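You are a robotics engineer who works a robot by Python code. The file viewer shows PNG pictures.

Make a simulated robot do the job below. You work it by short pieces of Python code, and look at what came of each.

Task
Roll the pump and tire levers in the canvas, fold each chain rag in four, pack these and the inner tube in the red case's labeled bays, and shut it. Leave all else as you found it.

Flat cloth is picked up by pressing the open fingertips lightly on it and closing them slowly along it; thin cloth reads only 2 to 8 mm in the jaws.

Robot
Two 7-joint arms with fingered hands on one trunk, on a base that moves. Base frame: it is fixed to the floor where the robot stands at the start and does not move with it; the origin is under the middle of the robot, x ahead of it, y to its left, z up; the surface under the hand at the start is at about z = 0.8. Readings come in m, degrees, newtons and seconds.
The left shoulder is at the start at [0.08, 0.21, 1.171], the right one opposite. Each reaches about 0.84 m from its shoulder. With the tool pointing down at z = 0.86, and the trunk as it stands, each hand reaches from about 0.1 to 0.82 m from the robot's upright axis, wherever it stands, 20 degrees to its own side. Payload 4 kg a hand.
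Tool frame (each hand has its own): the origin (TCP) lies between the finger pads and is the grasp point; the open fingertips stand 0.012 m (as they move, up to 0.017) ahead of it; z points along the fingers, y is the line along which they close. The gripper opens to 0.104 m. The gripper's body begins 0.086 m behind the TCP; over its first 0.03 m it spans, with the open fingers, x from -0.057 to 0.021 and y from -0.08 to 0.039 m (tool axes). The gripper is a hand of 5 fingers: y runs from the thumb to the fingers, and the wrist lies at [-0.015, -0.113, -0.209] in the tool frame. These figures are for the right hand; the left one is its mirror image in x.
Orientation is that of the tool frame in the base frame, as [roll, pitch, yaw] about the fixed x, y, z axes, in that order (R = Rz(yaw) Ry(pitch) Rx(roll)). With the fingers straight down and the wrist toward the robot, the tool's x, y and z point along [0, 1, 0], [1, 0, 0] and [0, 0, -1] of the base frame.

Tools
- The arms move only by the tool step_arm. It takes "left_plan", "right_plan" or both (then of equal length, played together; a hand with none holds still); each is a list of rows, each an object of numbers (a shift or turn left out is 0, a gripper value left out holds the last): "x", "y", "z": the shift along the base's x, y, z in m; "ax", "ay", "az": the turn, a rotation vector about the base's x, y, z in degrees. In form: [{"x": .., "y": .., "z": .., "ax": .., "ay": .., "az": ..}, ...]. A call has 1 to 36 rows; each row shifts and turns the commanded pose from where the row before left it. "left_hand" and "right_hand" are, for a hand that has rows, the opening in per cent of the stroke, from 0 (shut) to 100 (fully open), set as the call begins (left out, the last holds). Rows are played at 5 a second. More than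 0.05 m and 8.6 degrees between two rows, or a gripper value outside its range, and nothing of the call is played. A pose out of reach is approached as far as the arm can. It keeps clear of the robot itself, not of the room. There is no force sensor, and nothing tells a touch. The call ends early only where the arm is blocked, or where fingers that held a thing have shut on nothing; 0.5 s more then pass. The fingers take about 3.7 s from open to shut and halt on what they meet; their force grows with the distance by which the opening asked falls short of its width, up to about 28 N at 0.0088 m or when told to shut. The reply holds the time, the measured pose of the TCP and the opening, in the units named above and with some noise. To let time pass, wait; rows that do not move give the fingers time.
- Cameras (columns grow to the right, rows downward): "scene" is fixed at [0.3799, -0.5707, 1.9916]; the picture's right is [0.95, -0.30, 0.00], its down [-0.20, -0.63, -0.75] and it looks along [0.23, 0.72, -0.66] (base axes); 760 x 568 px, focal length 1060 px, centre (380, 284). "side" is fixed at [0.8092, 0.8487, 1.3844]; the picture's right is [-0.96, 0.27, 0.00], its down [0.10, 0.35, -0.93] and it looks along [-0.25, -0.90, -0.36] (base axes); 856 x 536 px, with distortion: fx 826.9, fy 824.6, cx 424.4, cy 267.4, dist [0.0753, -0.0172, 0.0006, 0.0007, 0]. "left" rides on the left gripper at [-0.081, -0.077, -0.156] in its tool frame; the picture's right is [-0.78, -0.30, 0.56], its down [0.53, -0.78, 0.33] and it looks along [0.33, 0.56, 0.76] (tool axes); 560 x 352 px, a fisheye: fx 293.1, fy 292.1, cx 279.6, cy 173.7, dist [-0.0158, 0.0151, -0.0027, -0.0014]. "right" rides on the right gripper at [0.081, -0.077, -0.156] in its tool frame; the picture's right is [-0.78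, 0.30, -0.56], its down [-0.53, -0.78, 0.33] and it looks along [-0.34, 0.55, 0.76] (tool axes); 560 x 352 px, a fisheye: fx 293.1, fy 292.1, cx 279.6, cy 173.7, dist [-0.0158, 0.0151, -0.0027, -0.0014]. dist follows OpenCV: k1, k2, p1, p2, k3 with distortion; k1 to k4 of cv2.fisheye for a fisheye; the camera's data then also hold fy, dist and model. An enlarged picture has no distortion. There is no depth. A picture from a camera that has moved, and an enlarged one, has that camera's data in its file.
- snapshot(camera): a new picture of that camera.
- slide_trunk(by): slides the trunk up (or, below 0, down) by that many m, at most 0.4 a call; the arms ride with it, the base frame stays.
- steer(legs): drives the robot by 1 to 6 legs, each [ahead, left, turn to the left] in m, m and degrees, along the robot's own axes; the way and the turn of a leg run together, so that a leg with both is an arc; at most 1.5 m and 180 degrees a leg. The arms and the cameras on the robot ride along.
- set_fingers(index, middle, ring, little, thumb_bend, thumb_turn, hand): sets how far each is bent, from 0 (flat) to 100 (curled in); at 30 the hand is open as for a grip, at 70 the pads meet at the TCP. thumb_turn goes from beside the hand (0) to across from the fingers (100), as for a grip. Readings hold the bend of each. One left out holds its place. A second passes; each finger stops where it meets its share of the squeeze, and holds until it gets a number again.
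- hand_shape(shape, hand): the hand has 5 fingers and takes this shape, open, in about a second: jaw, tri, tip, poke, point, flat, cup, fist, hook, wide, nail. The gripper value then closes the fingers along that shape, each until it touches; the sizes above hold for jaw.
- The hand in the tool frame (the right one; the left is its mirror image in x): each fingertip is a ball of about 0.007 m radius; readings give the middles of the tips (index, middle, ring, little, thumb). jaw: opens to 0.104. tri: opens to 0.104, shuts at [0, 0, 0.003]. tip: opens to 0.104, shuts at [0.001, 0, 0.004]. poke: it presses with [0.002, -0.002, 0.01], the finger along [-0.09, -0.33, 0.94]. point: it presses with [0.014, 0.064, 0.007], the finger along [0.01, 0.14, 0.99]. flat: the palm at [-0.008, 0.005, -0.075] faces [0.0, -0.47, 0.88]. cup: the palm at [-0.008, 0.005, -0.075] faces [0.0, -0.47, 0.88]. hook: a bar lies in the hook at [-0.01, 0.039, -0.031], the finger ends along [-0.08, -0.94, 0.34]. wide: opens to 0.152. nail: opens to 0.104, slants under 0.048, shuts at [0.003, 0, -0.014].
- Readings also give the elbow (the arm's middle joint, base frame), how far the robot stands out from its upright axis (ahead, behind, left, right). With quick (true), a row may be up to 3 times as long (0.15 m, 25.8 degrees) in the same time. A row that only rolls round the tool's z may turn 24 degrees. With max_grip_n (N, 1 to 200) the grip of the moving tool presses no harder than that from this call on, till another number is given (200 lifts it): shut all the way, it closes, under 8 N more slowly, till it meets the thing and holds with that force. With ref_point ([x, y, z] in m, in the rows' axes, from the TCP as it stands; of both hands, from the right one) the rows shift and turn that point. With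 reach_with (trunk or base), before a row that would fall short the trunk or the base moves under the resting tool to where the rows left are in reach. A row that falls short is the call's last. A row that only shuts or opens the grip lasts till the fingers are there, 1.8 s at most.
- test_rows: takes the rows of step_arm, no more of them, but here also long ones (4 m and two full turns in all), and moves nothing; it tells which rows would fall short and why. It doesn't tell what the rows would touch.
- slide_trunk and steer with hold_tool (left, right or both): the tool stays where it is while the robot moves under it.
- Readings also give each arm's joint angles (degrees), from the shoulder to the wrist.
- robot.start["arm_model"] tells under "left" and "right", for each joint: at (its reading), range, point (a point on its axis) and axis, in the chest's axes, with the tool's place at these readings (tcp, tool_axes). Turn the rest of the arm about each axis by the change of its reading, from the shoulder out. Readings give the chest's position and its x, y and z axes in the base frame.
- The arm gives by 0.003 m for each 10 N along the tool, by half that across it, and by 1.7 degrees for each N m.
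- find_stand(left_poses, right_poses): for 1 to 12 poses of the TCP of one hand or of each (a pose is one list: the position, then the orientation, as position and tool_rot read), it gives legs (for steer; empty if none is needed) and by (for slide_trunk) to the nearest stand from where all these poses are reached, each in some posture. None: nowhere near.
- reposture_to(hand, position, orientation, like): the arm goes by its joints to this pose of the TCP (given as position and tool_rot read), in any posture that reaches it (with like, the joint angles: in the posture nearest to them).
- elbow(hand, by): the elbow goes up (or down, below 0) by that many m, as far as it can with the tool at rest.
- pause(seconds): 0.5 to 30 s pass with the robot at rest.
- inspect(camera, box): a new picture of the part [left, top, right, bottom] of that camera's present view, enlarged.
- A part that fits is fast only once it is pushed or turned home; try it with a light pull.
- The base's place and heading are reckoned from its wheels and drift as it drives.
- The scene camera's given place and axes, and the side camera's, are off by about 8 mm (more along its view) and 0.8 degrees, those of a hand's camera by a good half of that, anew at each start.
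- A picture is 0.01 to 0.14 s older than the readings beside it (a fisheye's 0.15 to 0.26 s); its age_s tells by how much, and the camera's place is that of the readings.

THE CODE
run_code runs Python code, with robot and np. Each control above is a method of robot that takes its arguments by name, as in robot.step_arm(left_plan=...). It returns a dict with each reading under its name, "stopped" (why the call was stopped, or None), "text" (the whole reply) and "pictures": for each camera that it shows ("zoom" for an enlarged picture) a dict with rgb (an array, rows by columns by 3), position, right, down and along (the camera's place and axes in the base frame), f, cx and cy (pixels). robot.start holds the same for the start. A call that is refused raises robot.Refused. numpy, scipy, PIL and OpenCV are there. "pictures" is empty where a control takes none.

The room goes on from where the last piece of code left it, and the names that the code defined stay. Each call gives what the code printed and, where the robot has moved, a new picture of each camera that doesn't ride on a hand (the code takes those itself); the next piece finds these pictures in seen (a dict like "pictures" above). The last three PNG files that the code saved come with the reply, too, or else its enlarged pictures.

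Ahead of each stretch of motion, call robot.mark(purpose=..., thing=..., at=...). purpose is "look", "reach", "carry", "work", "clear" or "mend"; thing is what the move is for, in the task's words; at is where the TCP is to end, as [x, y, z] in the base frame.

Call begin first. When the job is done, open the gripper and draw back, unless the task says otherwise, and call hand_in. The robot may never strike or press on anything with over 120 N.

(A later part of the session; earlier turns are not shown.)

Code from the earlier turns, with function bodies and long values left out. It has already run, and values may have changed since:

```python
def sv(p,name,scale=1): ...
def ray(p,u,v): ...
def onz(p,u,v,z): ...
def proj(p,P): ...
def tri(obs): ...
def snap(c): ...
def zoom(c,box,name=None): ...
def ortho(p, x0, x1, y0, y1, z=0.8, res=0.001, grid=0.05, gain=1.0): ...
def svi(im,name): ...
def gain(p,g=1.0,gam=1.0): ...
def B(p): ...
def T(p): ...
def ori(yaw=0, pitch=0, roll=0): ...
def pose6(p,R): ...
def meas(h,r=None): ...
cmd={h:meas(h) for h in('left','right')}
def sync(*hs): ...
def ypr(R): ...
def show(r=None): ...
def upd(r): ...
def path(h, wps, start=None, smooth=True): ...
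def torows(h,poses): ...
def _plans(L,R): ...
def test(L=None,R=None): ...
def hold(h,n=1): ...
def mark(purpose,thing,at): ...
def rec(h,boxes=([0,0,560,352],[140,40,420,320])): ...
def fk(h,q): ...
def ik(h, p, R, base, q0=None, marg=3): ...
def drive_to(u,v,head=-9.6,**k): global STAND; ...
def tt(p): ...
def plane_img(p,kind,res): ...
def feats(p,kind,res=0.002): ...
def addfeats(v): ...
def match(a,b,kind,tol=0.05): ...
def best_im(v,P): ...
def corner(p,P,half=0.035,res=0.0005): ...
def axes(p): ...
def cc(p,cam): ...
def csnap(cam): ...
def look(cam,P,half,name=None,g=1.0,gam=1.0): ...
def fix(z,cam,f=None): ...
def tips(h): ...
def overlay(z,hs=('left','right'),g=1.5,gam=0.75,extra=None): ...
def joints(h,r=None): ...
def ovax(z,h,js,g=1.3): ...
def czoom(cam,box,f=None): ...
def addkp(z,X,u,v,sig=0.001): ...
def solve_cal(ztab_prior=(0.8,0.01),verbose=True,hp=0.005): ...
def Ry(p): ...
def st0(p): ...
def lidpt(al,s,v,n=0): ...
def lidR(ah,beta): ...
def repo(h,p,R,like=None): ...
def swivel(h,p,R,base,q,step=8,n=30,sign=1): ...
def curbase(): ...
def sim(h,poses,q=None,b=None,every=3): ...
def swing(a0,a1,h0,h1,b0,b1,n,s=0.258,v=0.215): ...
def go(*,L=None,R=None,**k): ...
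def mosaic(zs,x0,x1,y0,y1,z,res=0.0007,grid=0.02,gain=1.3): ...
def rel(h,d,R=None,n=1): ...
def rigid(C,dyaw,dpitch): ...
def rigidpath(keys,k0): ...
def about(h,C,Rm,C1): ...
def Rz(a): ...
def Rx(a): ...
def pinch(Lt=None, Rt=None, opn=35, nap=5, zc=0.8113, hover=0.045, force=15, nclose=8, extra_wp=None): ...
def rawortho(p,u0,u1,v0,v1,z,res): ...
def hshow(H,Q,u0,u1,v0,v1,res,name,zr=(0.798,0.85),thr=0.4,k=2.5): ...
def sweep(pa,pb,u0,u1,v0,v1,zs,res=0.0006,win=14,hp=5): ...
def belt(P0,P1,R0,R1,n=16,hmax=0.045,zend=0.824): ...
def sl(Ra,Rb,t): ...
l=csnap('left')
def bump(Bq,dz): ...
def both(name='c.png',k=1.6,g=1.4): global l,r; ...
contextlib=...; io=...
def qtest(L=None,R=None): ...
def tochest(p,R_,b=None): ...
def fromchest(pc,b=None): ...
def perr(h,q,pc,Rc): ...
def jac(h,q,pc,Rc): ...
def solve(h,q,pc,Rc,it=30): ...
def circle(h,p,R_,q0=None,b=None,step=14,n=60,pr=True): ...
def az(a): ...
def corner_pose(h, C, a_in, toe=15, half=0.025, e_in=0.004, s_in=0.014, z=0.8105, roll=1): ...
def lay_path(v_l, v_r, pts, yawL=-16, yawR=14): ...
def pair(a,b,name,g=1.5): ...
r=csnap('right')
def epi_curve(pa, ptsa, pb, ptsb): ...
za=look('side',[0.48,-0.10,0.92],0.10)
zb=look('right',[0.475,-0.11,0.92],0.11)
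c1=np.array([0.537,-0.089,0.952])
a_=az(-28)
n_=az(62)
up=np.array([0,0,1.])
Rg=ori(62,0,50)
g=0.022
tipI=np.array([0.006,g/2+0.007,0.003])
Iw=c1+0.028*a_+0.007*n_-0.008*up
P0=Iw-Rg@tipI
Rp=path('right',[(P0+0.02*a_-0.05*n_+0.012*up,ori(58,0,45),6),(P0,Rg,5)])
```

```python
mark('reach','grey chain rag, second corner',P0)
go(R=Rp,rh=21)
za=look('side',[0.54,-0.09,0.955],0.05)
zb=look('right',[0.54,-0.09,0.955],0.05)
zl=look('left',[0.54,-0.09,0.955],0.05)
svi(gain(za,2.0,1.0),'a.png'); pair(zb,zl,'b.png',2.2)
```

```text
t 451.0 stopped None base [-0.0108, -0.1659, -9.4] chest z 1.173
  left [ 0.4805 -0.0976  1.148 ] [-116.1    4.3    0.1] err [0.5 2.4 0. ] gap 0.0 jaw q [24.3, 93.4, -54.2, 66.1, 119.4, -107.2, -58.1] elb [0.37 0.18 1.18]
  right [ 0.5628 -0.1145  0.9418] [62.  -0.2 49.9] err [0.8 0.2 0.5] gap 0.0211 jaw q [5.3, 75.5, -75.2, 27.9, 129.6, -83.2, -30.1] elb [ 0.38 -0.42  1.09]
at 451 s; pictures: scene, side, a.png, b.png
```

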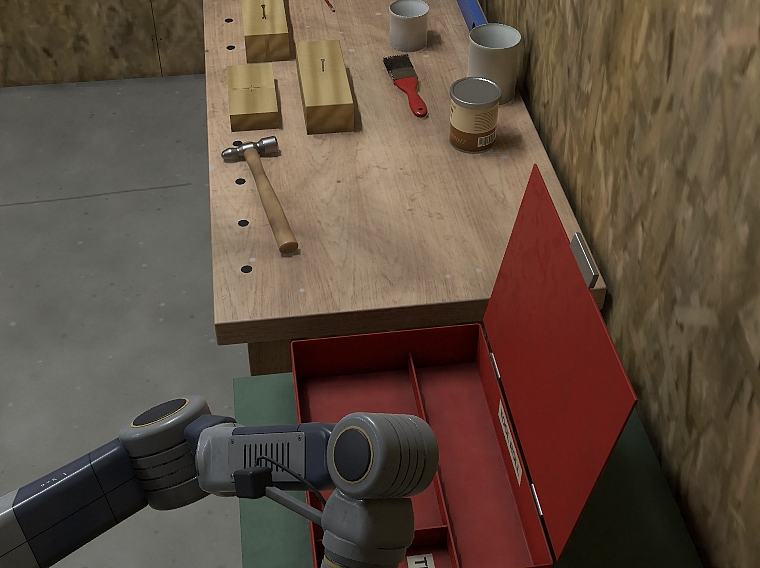

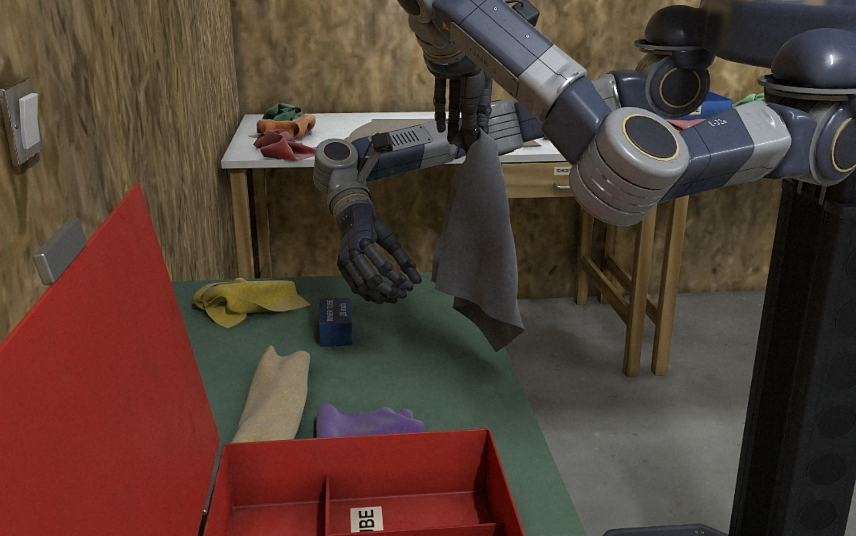

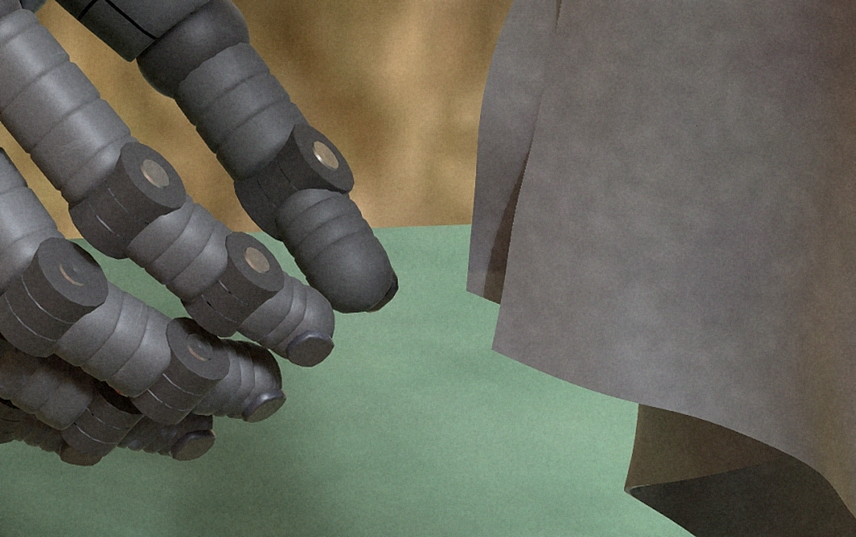

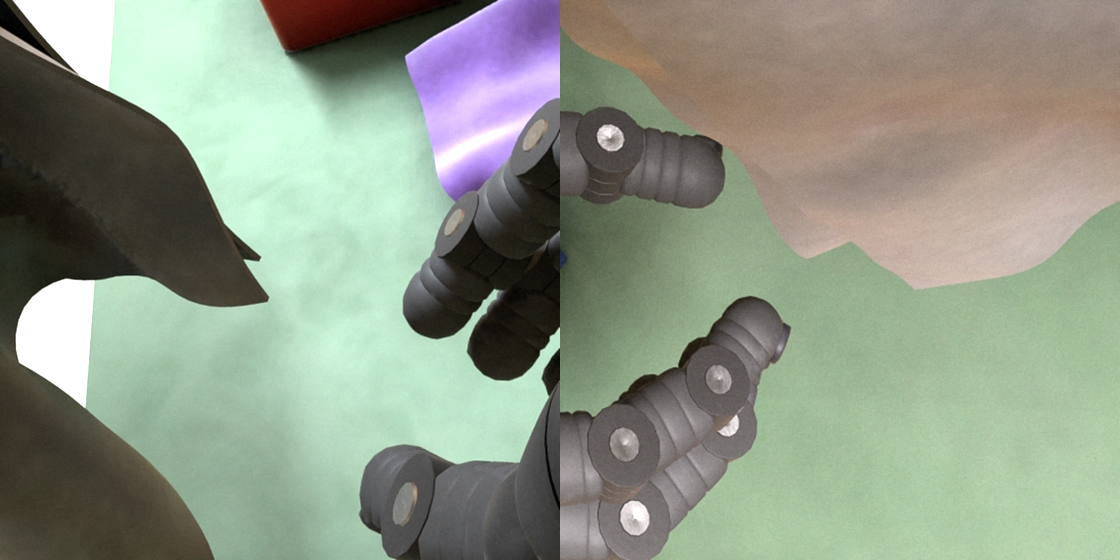

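```python
pts={'I':[(300,332),(437,303),(190,329)],'c1':[(467,290),(269,300),(248,259)],'c2':[(492,348),(260,260),(355,289)]}
cams=[za,zb,zl]
for idx in ([0,1],[0,2],[1,2],[0,1,2]):
    X={k:tri([(cams[i],*v[i]) for i in idx]) for k,v in pts.items()}
    M=np.array([a_,n_,up])
    print(idx,'I',X['I'],' c1-I',(M@(X['c1'][0]-X['I'][0])).round(4),X['c1'][1],' c2-I',(M@(X['c2'][0]-X['I'][0])).round(4),X['c2'][1])
p,Rm=meas('right'); print('model index',p+Rm@np.array([0.006,0.0175,0.003]))
```

```text
[0, 1] I (array([ 0.5642, -0.0951,  0.9407]), array([0.0003, 0.0003]))  c1-I [-0.03   -0.01    0.0094] [0. 0.]  c2-I [-0.0401  0.0027  0.0041] [0. 0.]
[0, 2] I (array([ 0.5656, -0.0949,  0.9417]), array([0.0018, 0.0018]))  c1-I [-0.0271 -0.0077  0.011 ] [0.0054 0.0054]  c2-I [-0.041   0.0047  0.0046] [0.0012 0.0012]
[1, 2] I (array([ 0.5659, -0.0958,  0.9424]), array([0.0014, 0.0014]))  c1-I [-0.0258 -0.0093  0.0129] [0.0046 0.0046]  c2-I [-0.0411  0.004   0.0023] [0.0017 0.0017]
[0, 1, 2] I (array([ 0.5653, -0.0953,  0.9414]), array([0.0015, 0.0008, 0.0022]))  c1-I [-0.0276 -0.0092  0.0107] [0.0042 0.0031 0.0068]  c2-I [-0.0407  0.0036  0.0037] [0.0008 0.0014 0.002 ]
model index [ 0.5655 -0.0962  0.9444]
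at 451 s; pictures: none, as the robot has not moved
```

```python
P1=P0-0.033*a_-0.004*n_+0.008*up
P2=P0-0.044*a_-0.013*n_+0.0165*up
mark('reach','grey chain rag, second corner',P2)
go(R=path('right',[(P0-0.02*a_-0.004*n_+0.005*up,Rg,2),(P1,Rg,2),(P2,Rg,3)],smooth=False))
za=look('side',[0.53,-0.09,0.955],0.05)
zb=look('right',[0.53,-0.09,0.955],0.05)
zl=look('left',[0.53,-0.09,0.955],0.05)
svi(gain(za,2.0,1.0),'a.png'); pair(zb,zl,'b.png',2.2)
```

```text
t 452.9 stopped None base [-0.0108, -0.166, -9.4] chest z 1.1719
  left [ 0.4804 -0.0977  1.1482] [-116.1    4.3    0.1] err [0.4 2.3 0.2] gap 0.0 jaw q [24.2, 93.5, -54.1, 65.9, 119.4, -107.3, -58.1] elb [0.37 0.18 1.18]
  right [ 0.5174 -0.1048  0.9574] [62.  -0.2 49.9] err [ 0.4  0.8 -0.4] gap 0.0211 jaw q [14.5, 73.8, -77.9, 49.9, 128.0, -75.2, -19.6] elb [ 0.37 -0.47  1.08]
at 453 s; pictures: scene, side, a.png, b.png
```

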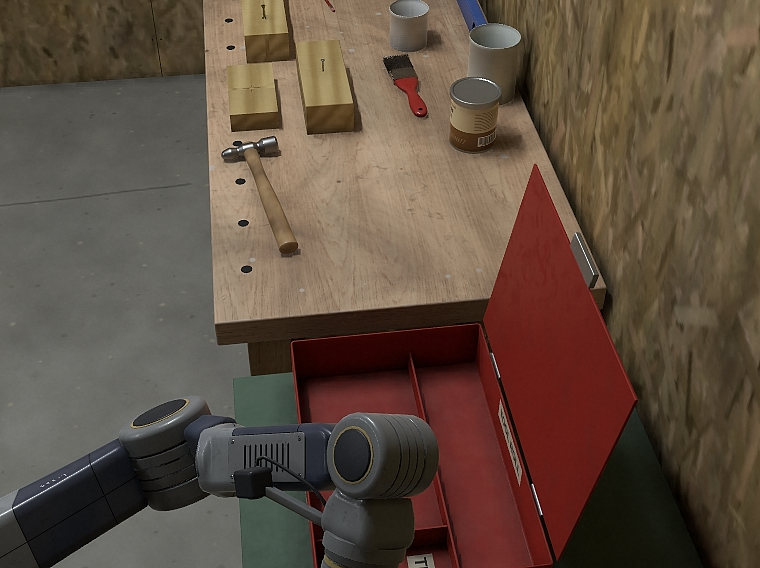

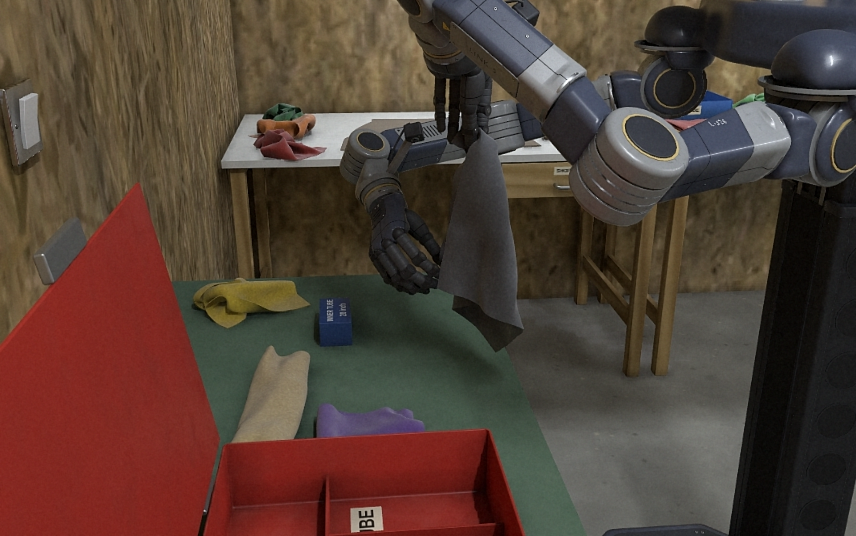

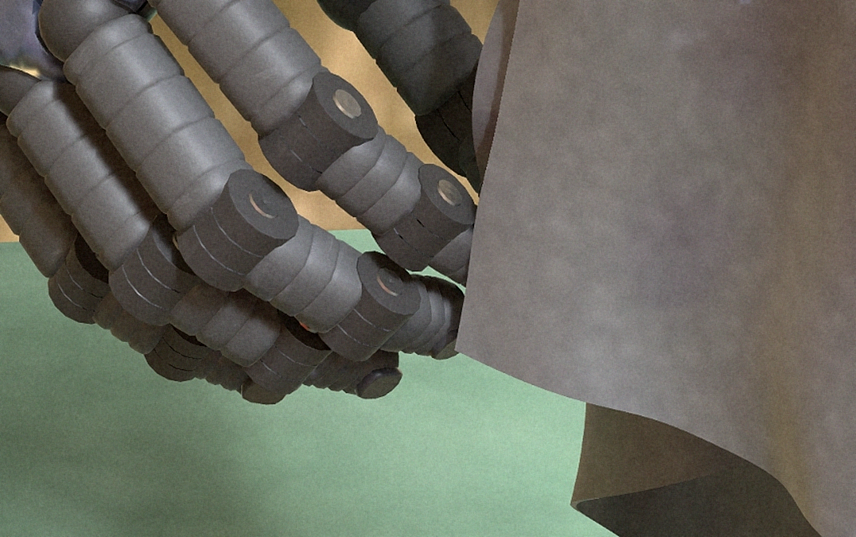

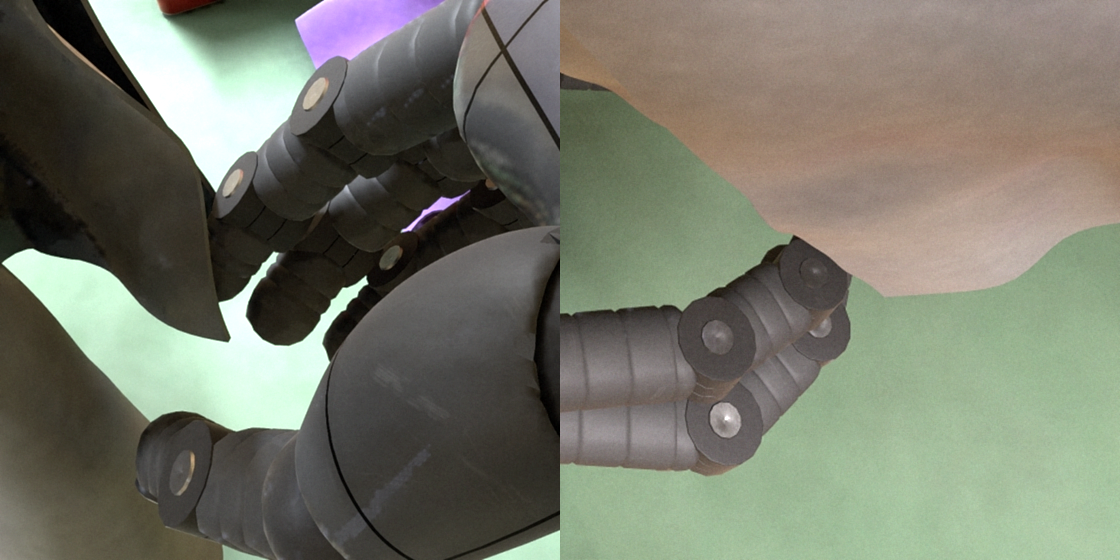

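```python
P3=P2+0.006*n_-0.001*a_
P4=P2+0.007*n_-0.008*a_+0.001*up
go(R=path('right',[(P3,Rg,1),(P4,Rg,2)],smooth=False),rh=16)
za=look('side',[0.53,-0.09,0.955],0.05)
zb=look('right',[0.52,-0.09,0.955],0.05)
pair(zb,{'rgb':za['rgb'][:,150:710][np.linspace(0,536,560).astype(int)]},'b.png',2.4)
```

```text
t 454.3 stopped None base [-0.0108, -0.166, -9.4] chest z 1.1719
  left [ 0.4804 -0.0977  1.1481] [-116.1    4.3    0.1] err [0.4 2.3 0.1] gap 0.0 jaw q [24.2, 93.5, -54.1, 65.9, 119.4, -107.3, -58.1] elb [0.37 0.18 1.18]
  right [ 0.5138 -0.0952  0.959 ] [62.1 -0.1 49.9] err [0.5 0.5 0.2] gap 0.0158 jaw q [13.7, 73.7, -77.6, 50.6, 127.5, -74.3, -18.6] elb [ 0.37 -0.46  1.08]
at 454 s; pictures: scene, side, b.png
```

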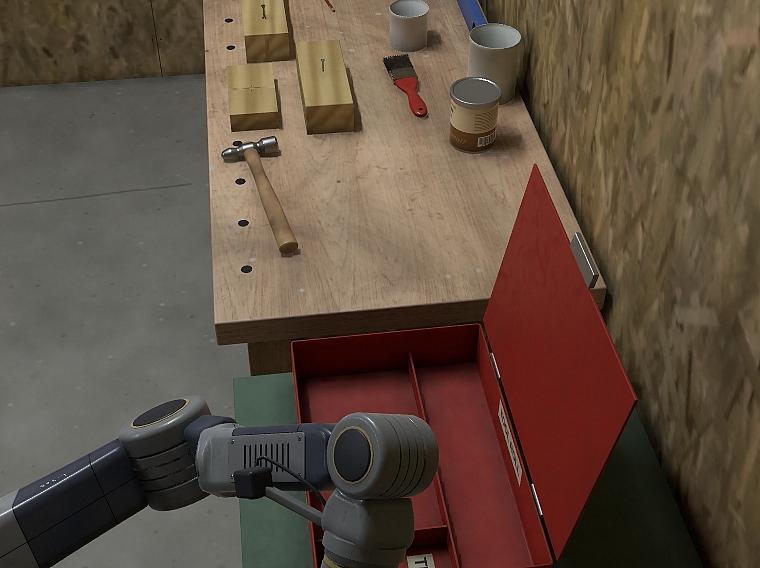

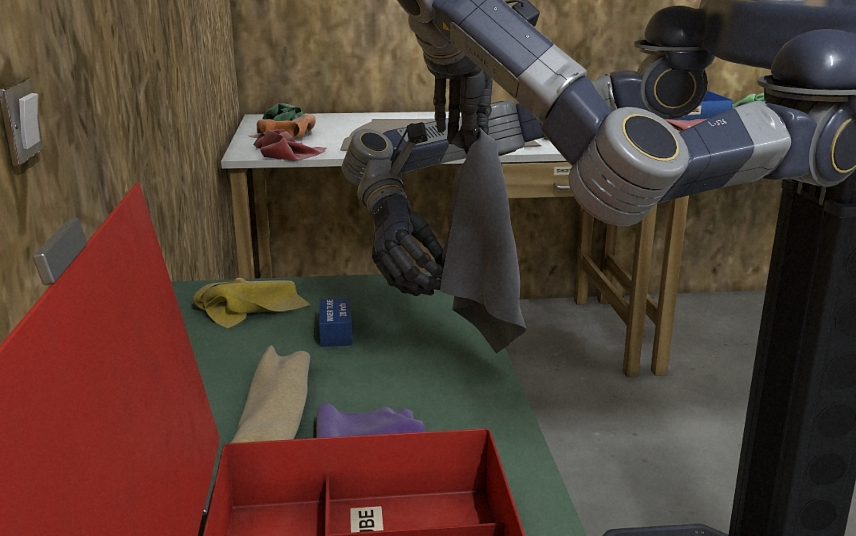

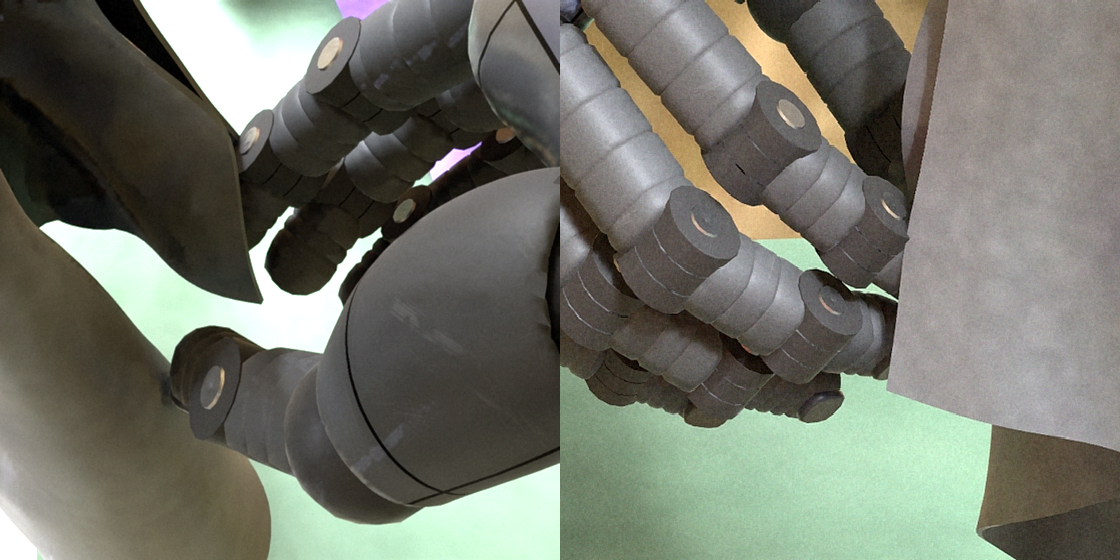

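```python
go(R=path('right',[(P4+0.004*n_-0.003*a_,Rg,2),(None,Rg,3)],smooth=False),rh=0,max_grip_n=15)
zb=look('right',[0.515,-0.09,0.958],0.05)
za=look('side',[0.53,-0.09,0.955],0.05)
pair(zb,{'rgb':za['rgb'][:,150:710][np.linspace(0,536,560).astype(int)]},'b.png',2.4)
```

```text
t 455.9 stopped None base [-0.0108, -0.1659, -9.4] chest z 1.1719
  left [ 0.4805 -0.0976  1.148 ] [-116.1    4.3    0.1] err [0.5 2.4 0. ] gap 0.0 jaw q [24.2, 93.5, -54.1, 65.9, 119.4, -107.3, -58.1] elb [0.37 0.18 1.18]
  right [ 0.5129 -0.0904  0.9586] [62.1 -0.1 49.9] err [ 0.4  0.3 -0.2] gap 0.0 jaw q [13.1, 73.6, -77.5, 50.5, 127.3, -73.8, -18.3] elb [ 0.37 -0.46  1.08]
at 456 s; pictures: scene, side, b.png
```

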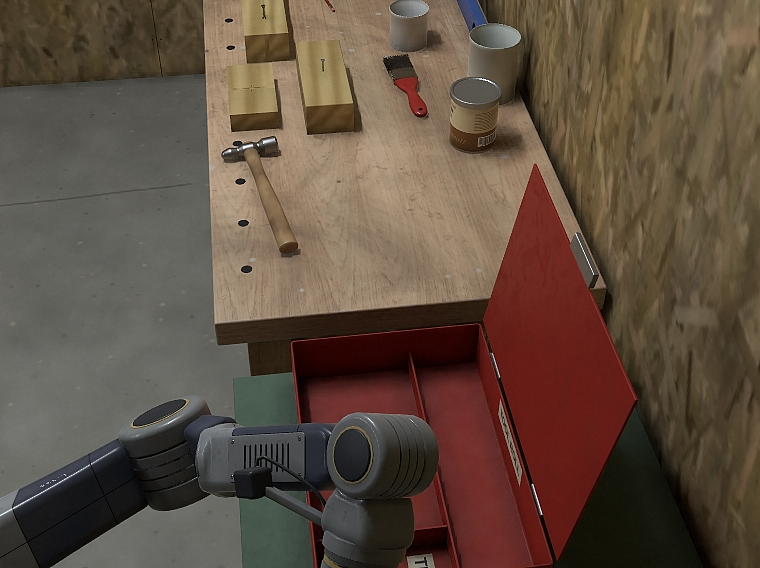

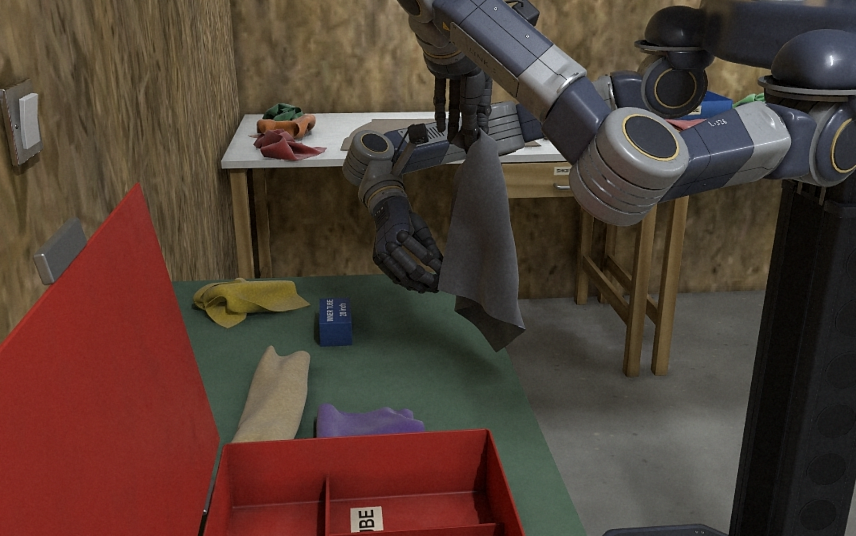

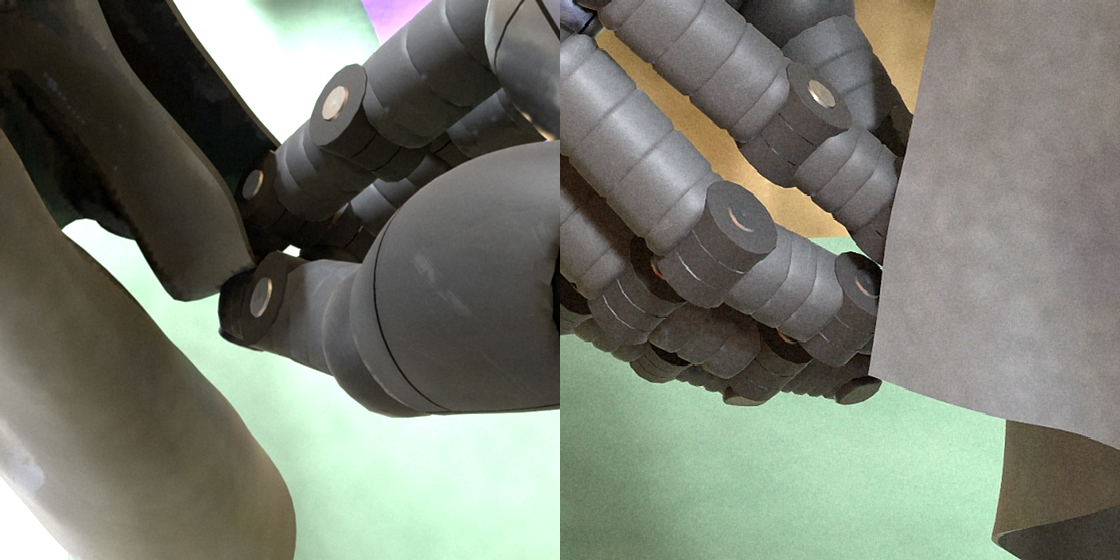

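```python
L0=cmd['left'][0].copy(); R0=cmd['right'][0].copy()
N=20
Lp=path('left',[([0.495,-0.095,1.145],ori(-100,4,0),6),([0.53,-0.09,1.115],ori(-68,6,0),7),([0.55,-0.088,1.10],ori(-45,8,0),7)])
off=path('right',[([0.05,-0.07,-0.172],ori(52,2,45),6),([0.035,-0.165,-0.10],ori(32,5,25),7),([0.0,-0.20,0.0],ori(14,8,3),7)],start=(R0-L0,Rg))
Rp=[(l_[0]+o[0],o[1]) for l_,o in zip(Lp,off)]
print([round(float(np.linalg.norm(o[0])),3) for o in off])
mark('work','grey chain rag, spread it open',Rp[-1][0])
go(L=Lp,R=Rp)
sz=look('side',[0.55,-0.19,0.97],0.2,'s.png',g=1.5)
both('c.png',1.6)
```

```text
[0.192, 0.192, 0.192, 0.192, 0.192, 0.192, 0.193, 0.193, 0.193, 0.194, 0.195, 0.196, 0.196, 0.196, 0.196, 0.197, 0.197, 0.198, 0.199, 0.2]
t 462.3 stopped None base [-0.0108, -0.1659, -9.4] chest z 1.1723
  left [ 0.5501 -0.0863  1.0999] [-45.   8.   0.] err [ 0.1  1.7 -0.1] gap 0.0 jaw q [41.4, 90.5, -64.8, 94.5, 86.0, -70.5, 8.3] elb [0.31 0.26 1.17]
  right [ 0.5509 -0.2862  1.1003] [14.3  8.   3. ] err [0.9 1.8 0.3] gap 0.0 jaw q [37.9, 81.5, -55.2, 103.5, 58.8, -90.4, 39.5] elb [ 0.32 -0.57  1.12]
at 463 s; pictures: scene, side, s.png, c.png
```

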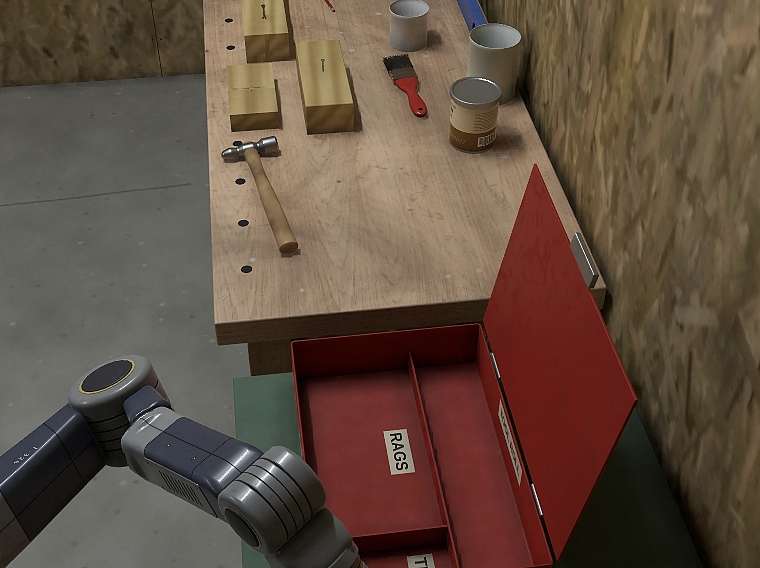

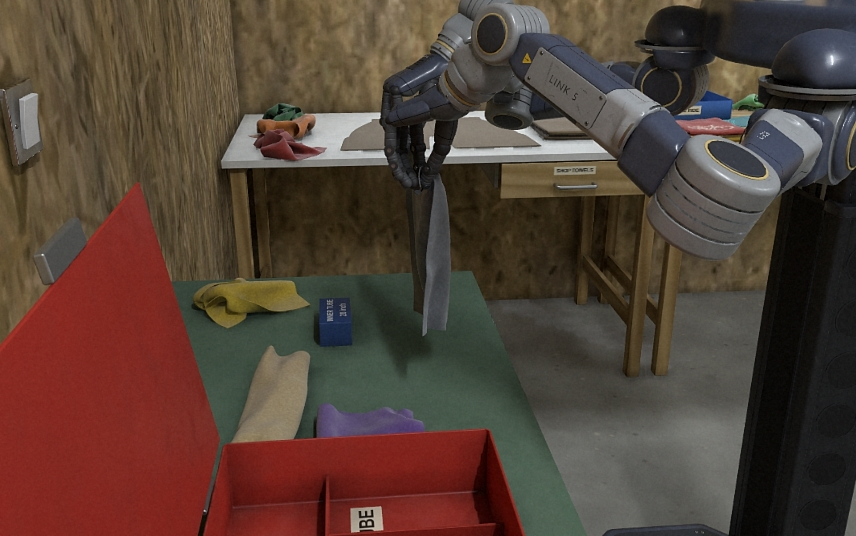

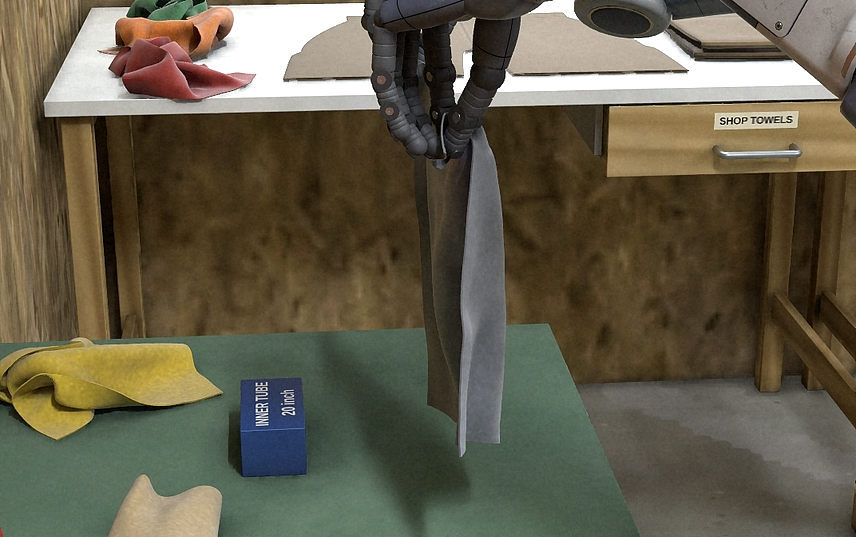

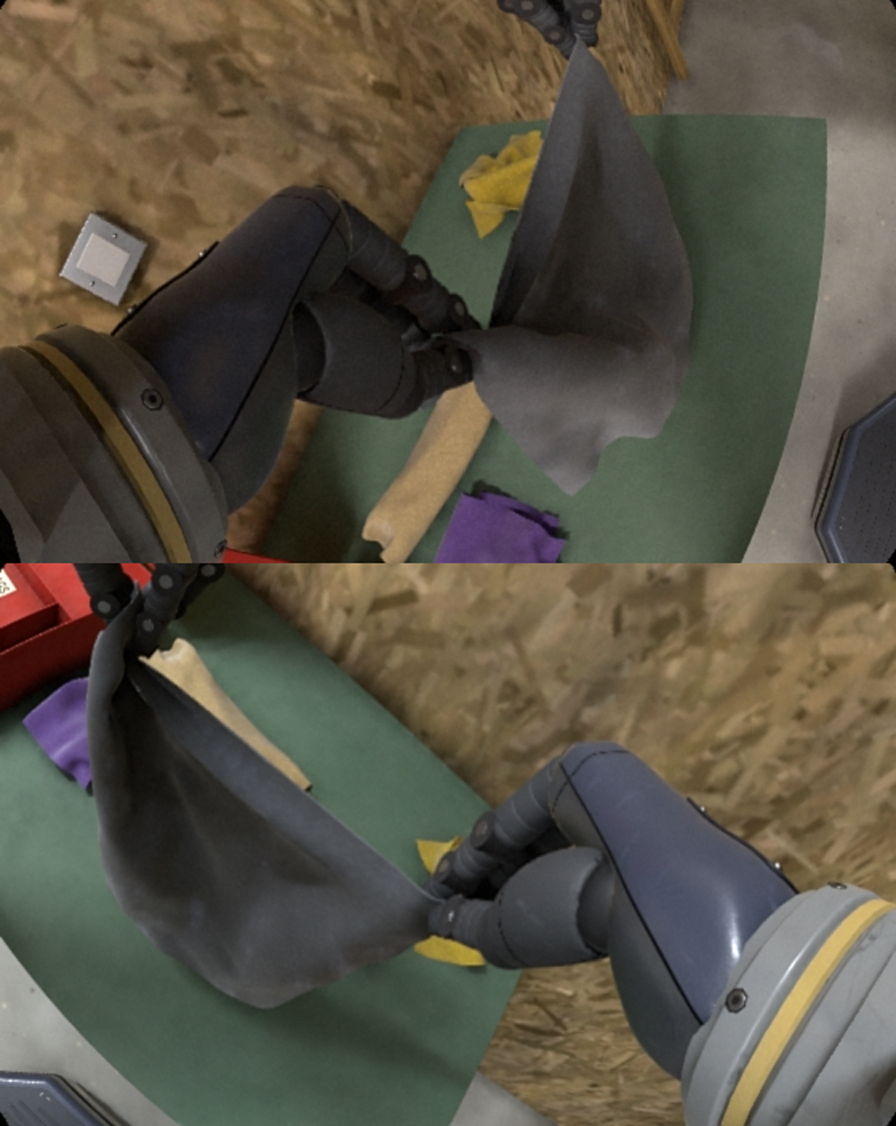

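```python
print('c2',tri([(sz,462,457),(l,573/1.6,495/1.6)]))
print('pleat end',tri([(sz,499,443),(l,660/1.6,436/1.6)]))
print('bottom',epi_curve(r,[(x/1.6,(y-563)/1.6) for x,y in[(120,900),(170,960),(230,995),(270,1007),(320,990),(380,965)]],l,[(x/1.6,y/1.6) for x,y in[(660,436),(685,380),(692,300),(682,240),(660,190),(630,120),(600,60)]]))
print(proj(r,np.array([[0.55,-0.29,0.88],[0.55,-0.29,0.95],[0.55,-0.27,0.88],[0.55,-0.2,0.88]]))*1.6+[0,563])
print(proj(l,np.array([[0.55,-0.29,0.88],[0.55,-0.29,0.95],[0.55,-0.27,0.88],[0.55,-0.2,0.88]]))*1.6)
print(proj(sz,np.array([[0.55,-0.29,0.88],[0.55,-0.29,0.95],[0.55,-0.27,0.88],[0.55,-0.2,0.88]])))
zb=look('right',[0.55,-0.2,0.95],0.16); zl=look('left',[0.55,-0.17,0.95],0.16); pair(zb,zl,'b.png',2.0)
```

```text
c2 (array([ 0.547 , -0.0319,  0.8945]), array([0.0045, 0.0045]))
pleat end (array([ 0.5089, -0.1   ,  0.8688]), array([0.0009, 0.0009]))
bottom [(array([ 0.5225, -0.1047,  0.8171]), 0.0), (array([ 0.5272, -0.1708,  0.7706]), 0.0005), (array([ 0.8839, -0.2301, -0.6519]), 0.0002), (array([ 0.5449, -0.2734,  0.8311]), 0.0001), (array([ 0.5498, -0.2859,  0.9344]), 0.0003), (array([ 0.5524, -0.2929,  1.0183]), 0.0002)]
[[ 302.7067 1006.0369]
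 [ 331.8759  989.4089]
 [ 283.6575  990.2301]
 [ 218.6592  932.1097]]
[[674.5488 220.7835]
 [655.5566 174.7842]
 [669.9904 239.2436]
 [650.5333 309.3801]]
[[416.128  331.8043]
 [415.7148 250.4152]
 [418.4007 341.0206]
 [426.8738 375.3808]]
at 463 s; pictures: b.png
```

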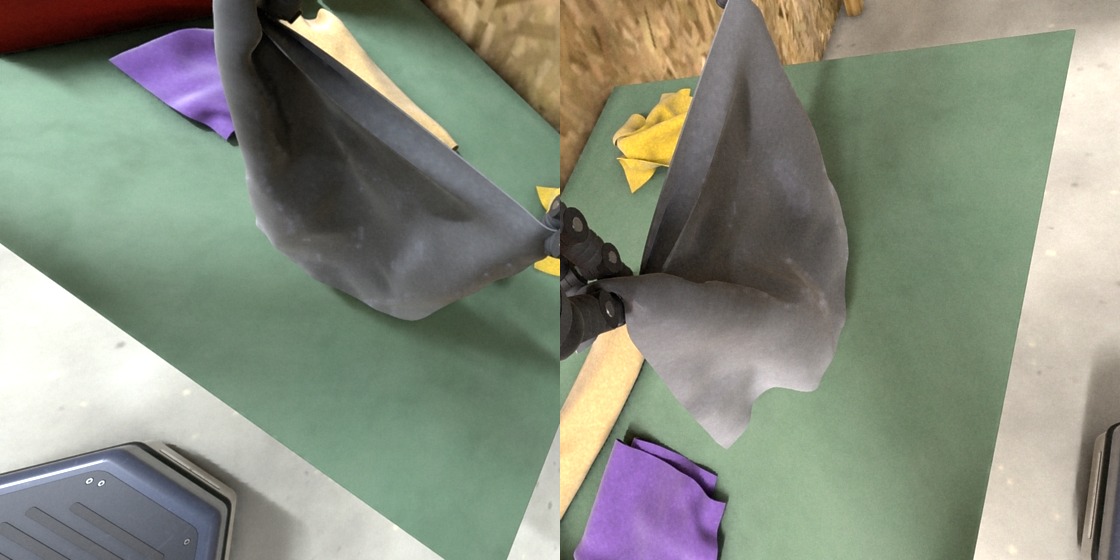

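```python
Lw=[([0.475,-0.099,1.058],ori(-48,4,0),4),([0.45,-0.10,1.022],ori(-48,2,0),2),([0.48,-0.10,0.995],ori(-48,2,0),2),([0.62,-0.102,0.85],ori(-46,1,0),9),([0.64,-0.103,0.816],ori(-45,1,0),3)]
Rw=[([0.47,-0.296,1.092],ori(15,4,3),4),([0.443,-0.297,1.062],ori(16,2,3),2),([0.472,-0.297,1.038],ori(16,2,3),2),([0.607,-0.296,0.902],ori(14,1,3),9),([0.622,-0.296,0.873],ori(14,1,3),3)]
Lp=path('left',Lw,smooth=False);Rp=path('right',Rw,smooth=False)
print([round(float(np.linalg.norm(a[0]-b[0])),3) for a,b in zip(Lp,Rp)])
with contextlib.redirect_stdout(io.StringIO()) as f:
    sim('left',Lp,every=6); sim('right',Rp,every=6)
print(f.getvalue())
mark('work','grey chain rag, lay it flat',Lp[-1][0])
go(L=Lp,R=Rp)
sz=look('side',[0.56,-0.17,0.83],0.16,'s.png',g=1.5)
both('c.png',1.6)
```

```text
[0.199, 0.199, 0.199, 0.2, 0.201, 0.201, 0.201, 0.202, 0.202, 0.202, 0.202, 0.201, 0.201, 0.201, 0.201, 0.201, 0.201, 0.201, 0.202, 0.202]
   5 [ 0.45  -0.1    1.022] [ 47.  85. -74. 115.  79. -70.  20.] elb [0.29 0.27 1.14] wr [ 0.38 -0.    1.23]
   11 [ 0.542 -0.101  0.931] [ 40.  75. -84.  95.  72. -59.   6.] elb [0.3  0.24 1.09] wr [ 0.47 -0.    1.14]
   17 [ 0.627 -0.102  0.839] [ 29.  68. -85.  68.  74. -48.  -9.] elb [0.33 0.19 1.06] wr [ 0.55 -0.01  1.05]
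   19 [ 0.64  -0.103  0.816] [ 26.  66. -85.  62.  75. -46. -12.] elb [0.33 0.18 1.05] wr [ 0.56 -0.01  1.02]
   5 [ 0.443 -0.297  1.062] [  46.   76.  -55.  123.   65. -100.   47.] elb [ 0.29 -0.6   1.09] wr [ 0.33 -0.36  1.27]
   11 [ 0.532 -0.297  0.978] [ 44.  66. -69. 107.  50. -83.  36.] elb [ 0.28 -0.58  1.05] wr [ 0.42 -0.35  1.18]
   17 [ 0.612 -0.296  0.892] [ 38.  61. -73.  86.  44. -67.  29.] elb [ 0.29 -0.55  1.02] wr [ 0.5  -0.35  1.1 ]
   19 [ 0.622 -0.296  0.873] [ 37.  60. -74.  82.  43. -64.  28.] elb [ 0.29 -0.55  1.02] wr [ 0.51 -0.35  1.08]

t 467.2 stopped None base [-0.0108, -0.1659, -9.4] chest z 1.1734
  left [ 0.6395 -0.1016  0.817 ] [-45.1   0.9  -0.1] err [-0.5  1.4  1. ] gap 0.0 jaw q [26.8, 66.6, -85.4, 63.0, 74.2, -45.9, -11.8] elb [0.33 0.18 1.05]
  right [ 0.6221 -0.294   0.8728] [13.9  0.8  3.2] err [ 0.1  2.  -0.2] gap 0.0 jaw q [36.6, 60.1, -74.2, 82.7, 43.6, -64.4, 28.2] elb [ 0.29 -0.55  1.02]
at 467 s; pictures: scene, side, s.png, c.png
```

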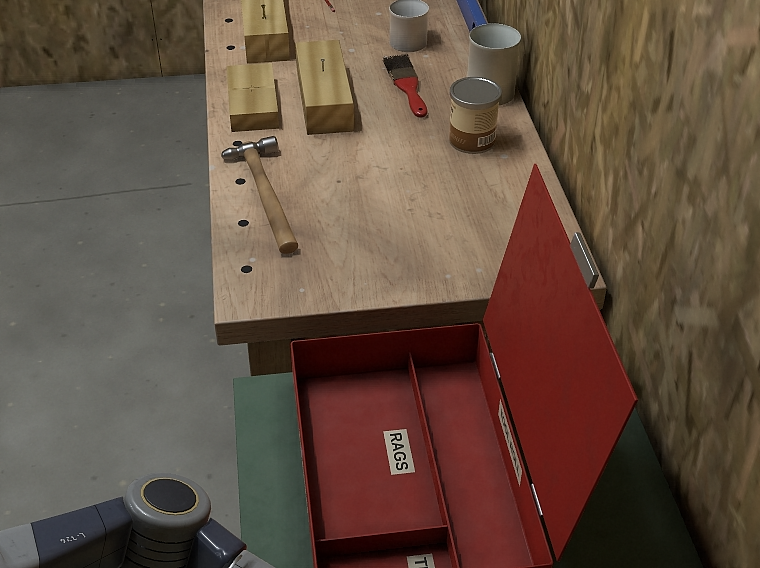

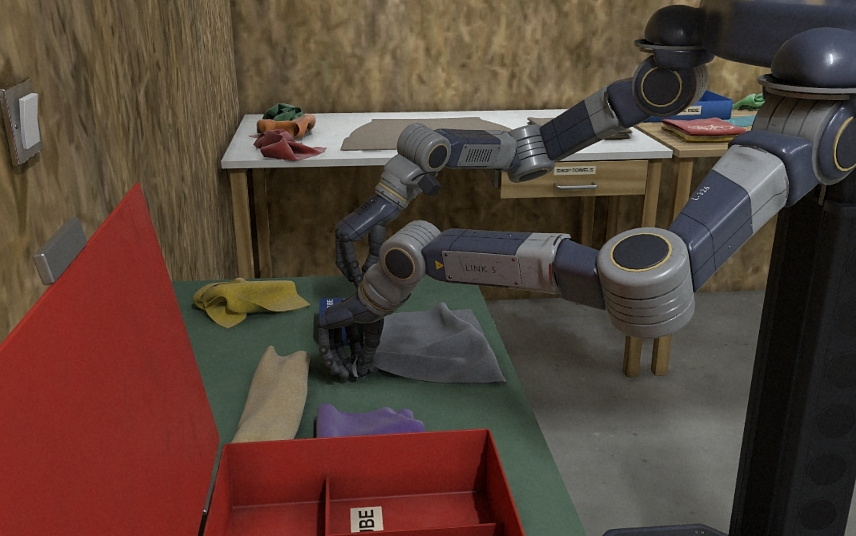

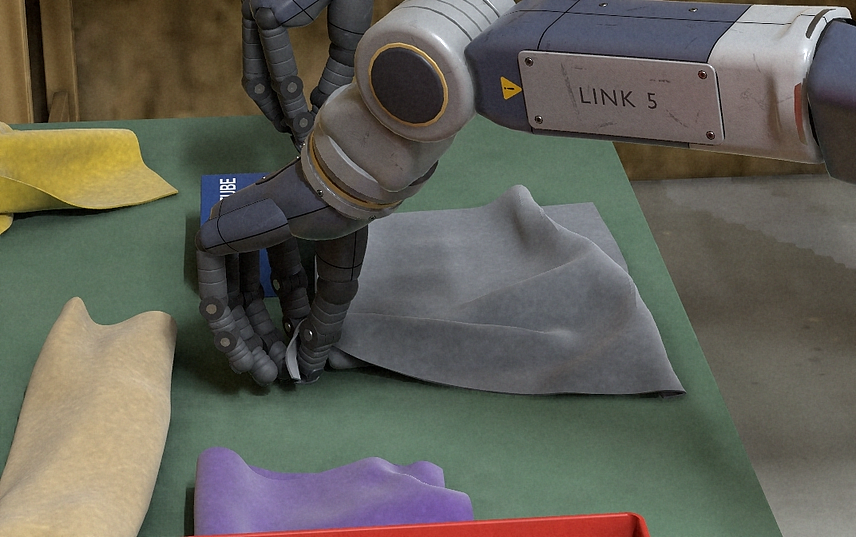

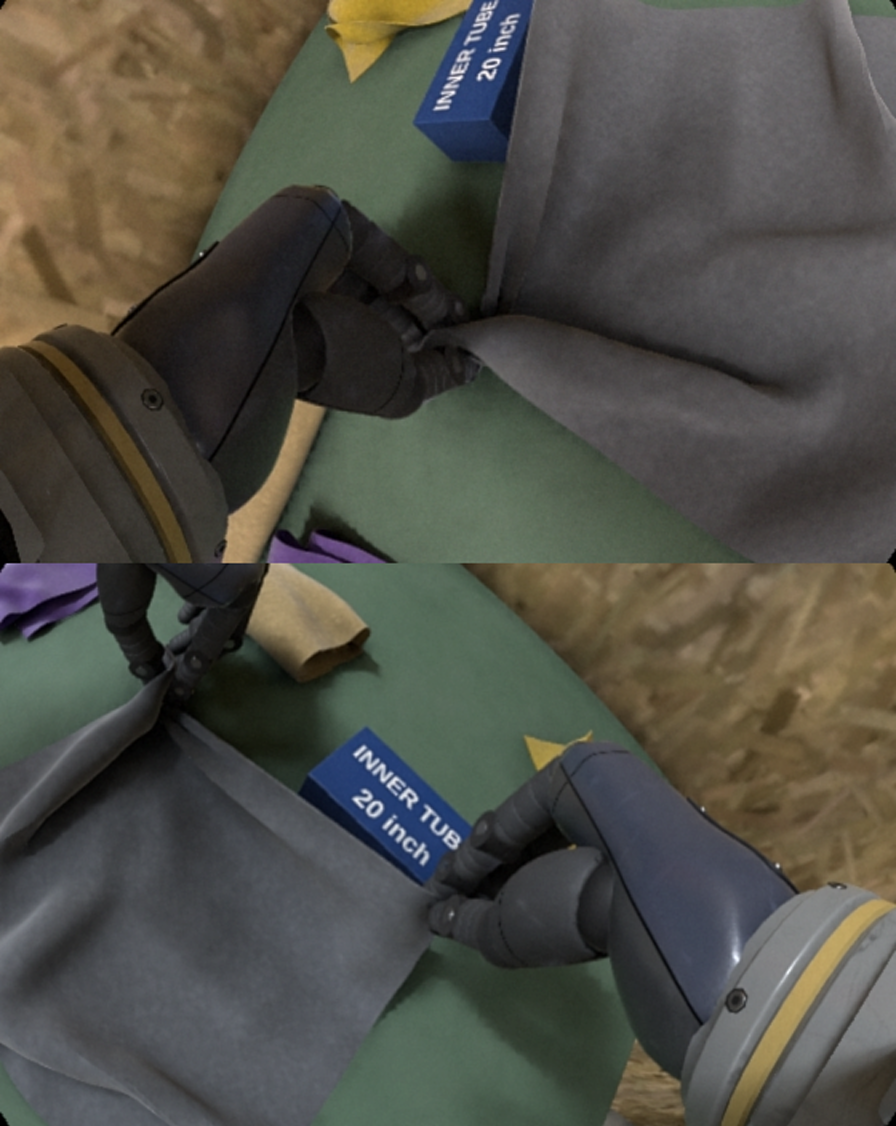

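```python
mark('clear','grey chain rag, left corner',[0.645,-0.098,0.835])
go(L=path('left',[(None,None,4),([0.645,-0.098,0.835],ori(-45,1,0),3)],smooth=False),lh=46)
sz=look('side',[0.65,-0.09,0.82],0.07,'s.png',g=1.8)
zb=look('right',[0.65,-0.09,0.81],0.08); zl=look('left',[0.65,-0.09,0.81],0.08); pair(zb,zl,'b.png',2.2)
```

```text
t 469.9 stopped None base [-0.0108, -0.166, -9.4] chest z 1.1734
  left [ 0.6447 -0.0956  0.835 ] [-45.    0.8   0.1] err [-0.3  2.4  0. ] gap 0.0471 jaw q [27.2, 68.3, -83.9, 63.3, 75.2, -48.1, -12.3] elb [0.34 0.19 1.06]
  right [ 0.622  -0.2943  0.8735] [13.9  0.8  3.2] err [-0.   1.7  0.5] gap 0.0 jaw q [36.7, 60.1, -74.1, 82.8, 43.6, -64.4, 28.2] elb [ 0.29 -0.55  1.02]
at 470 s; pictures: scene, side, s.png, b.png
```

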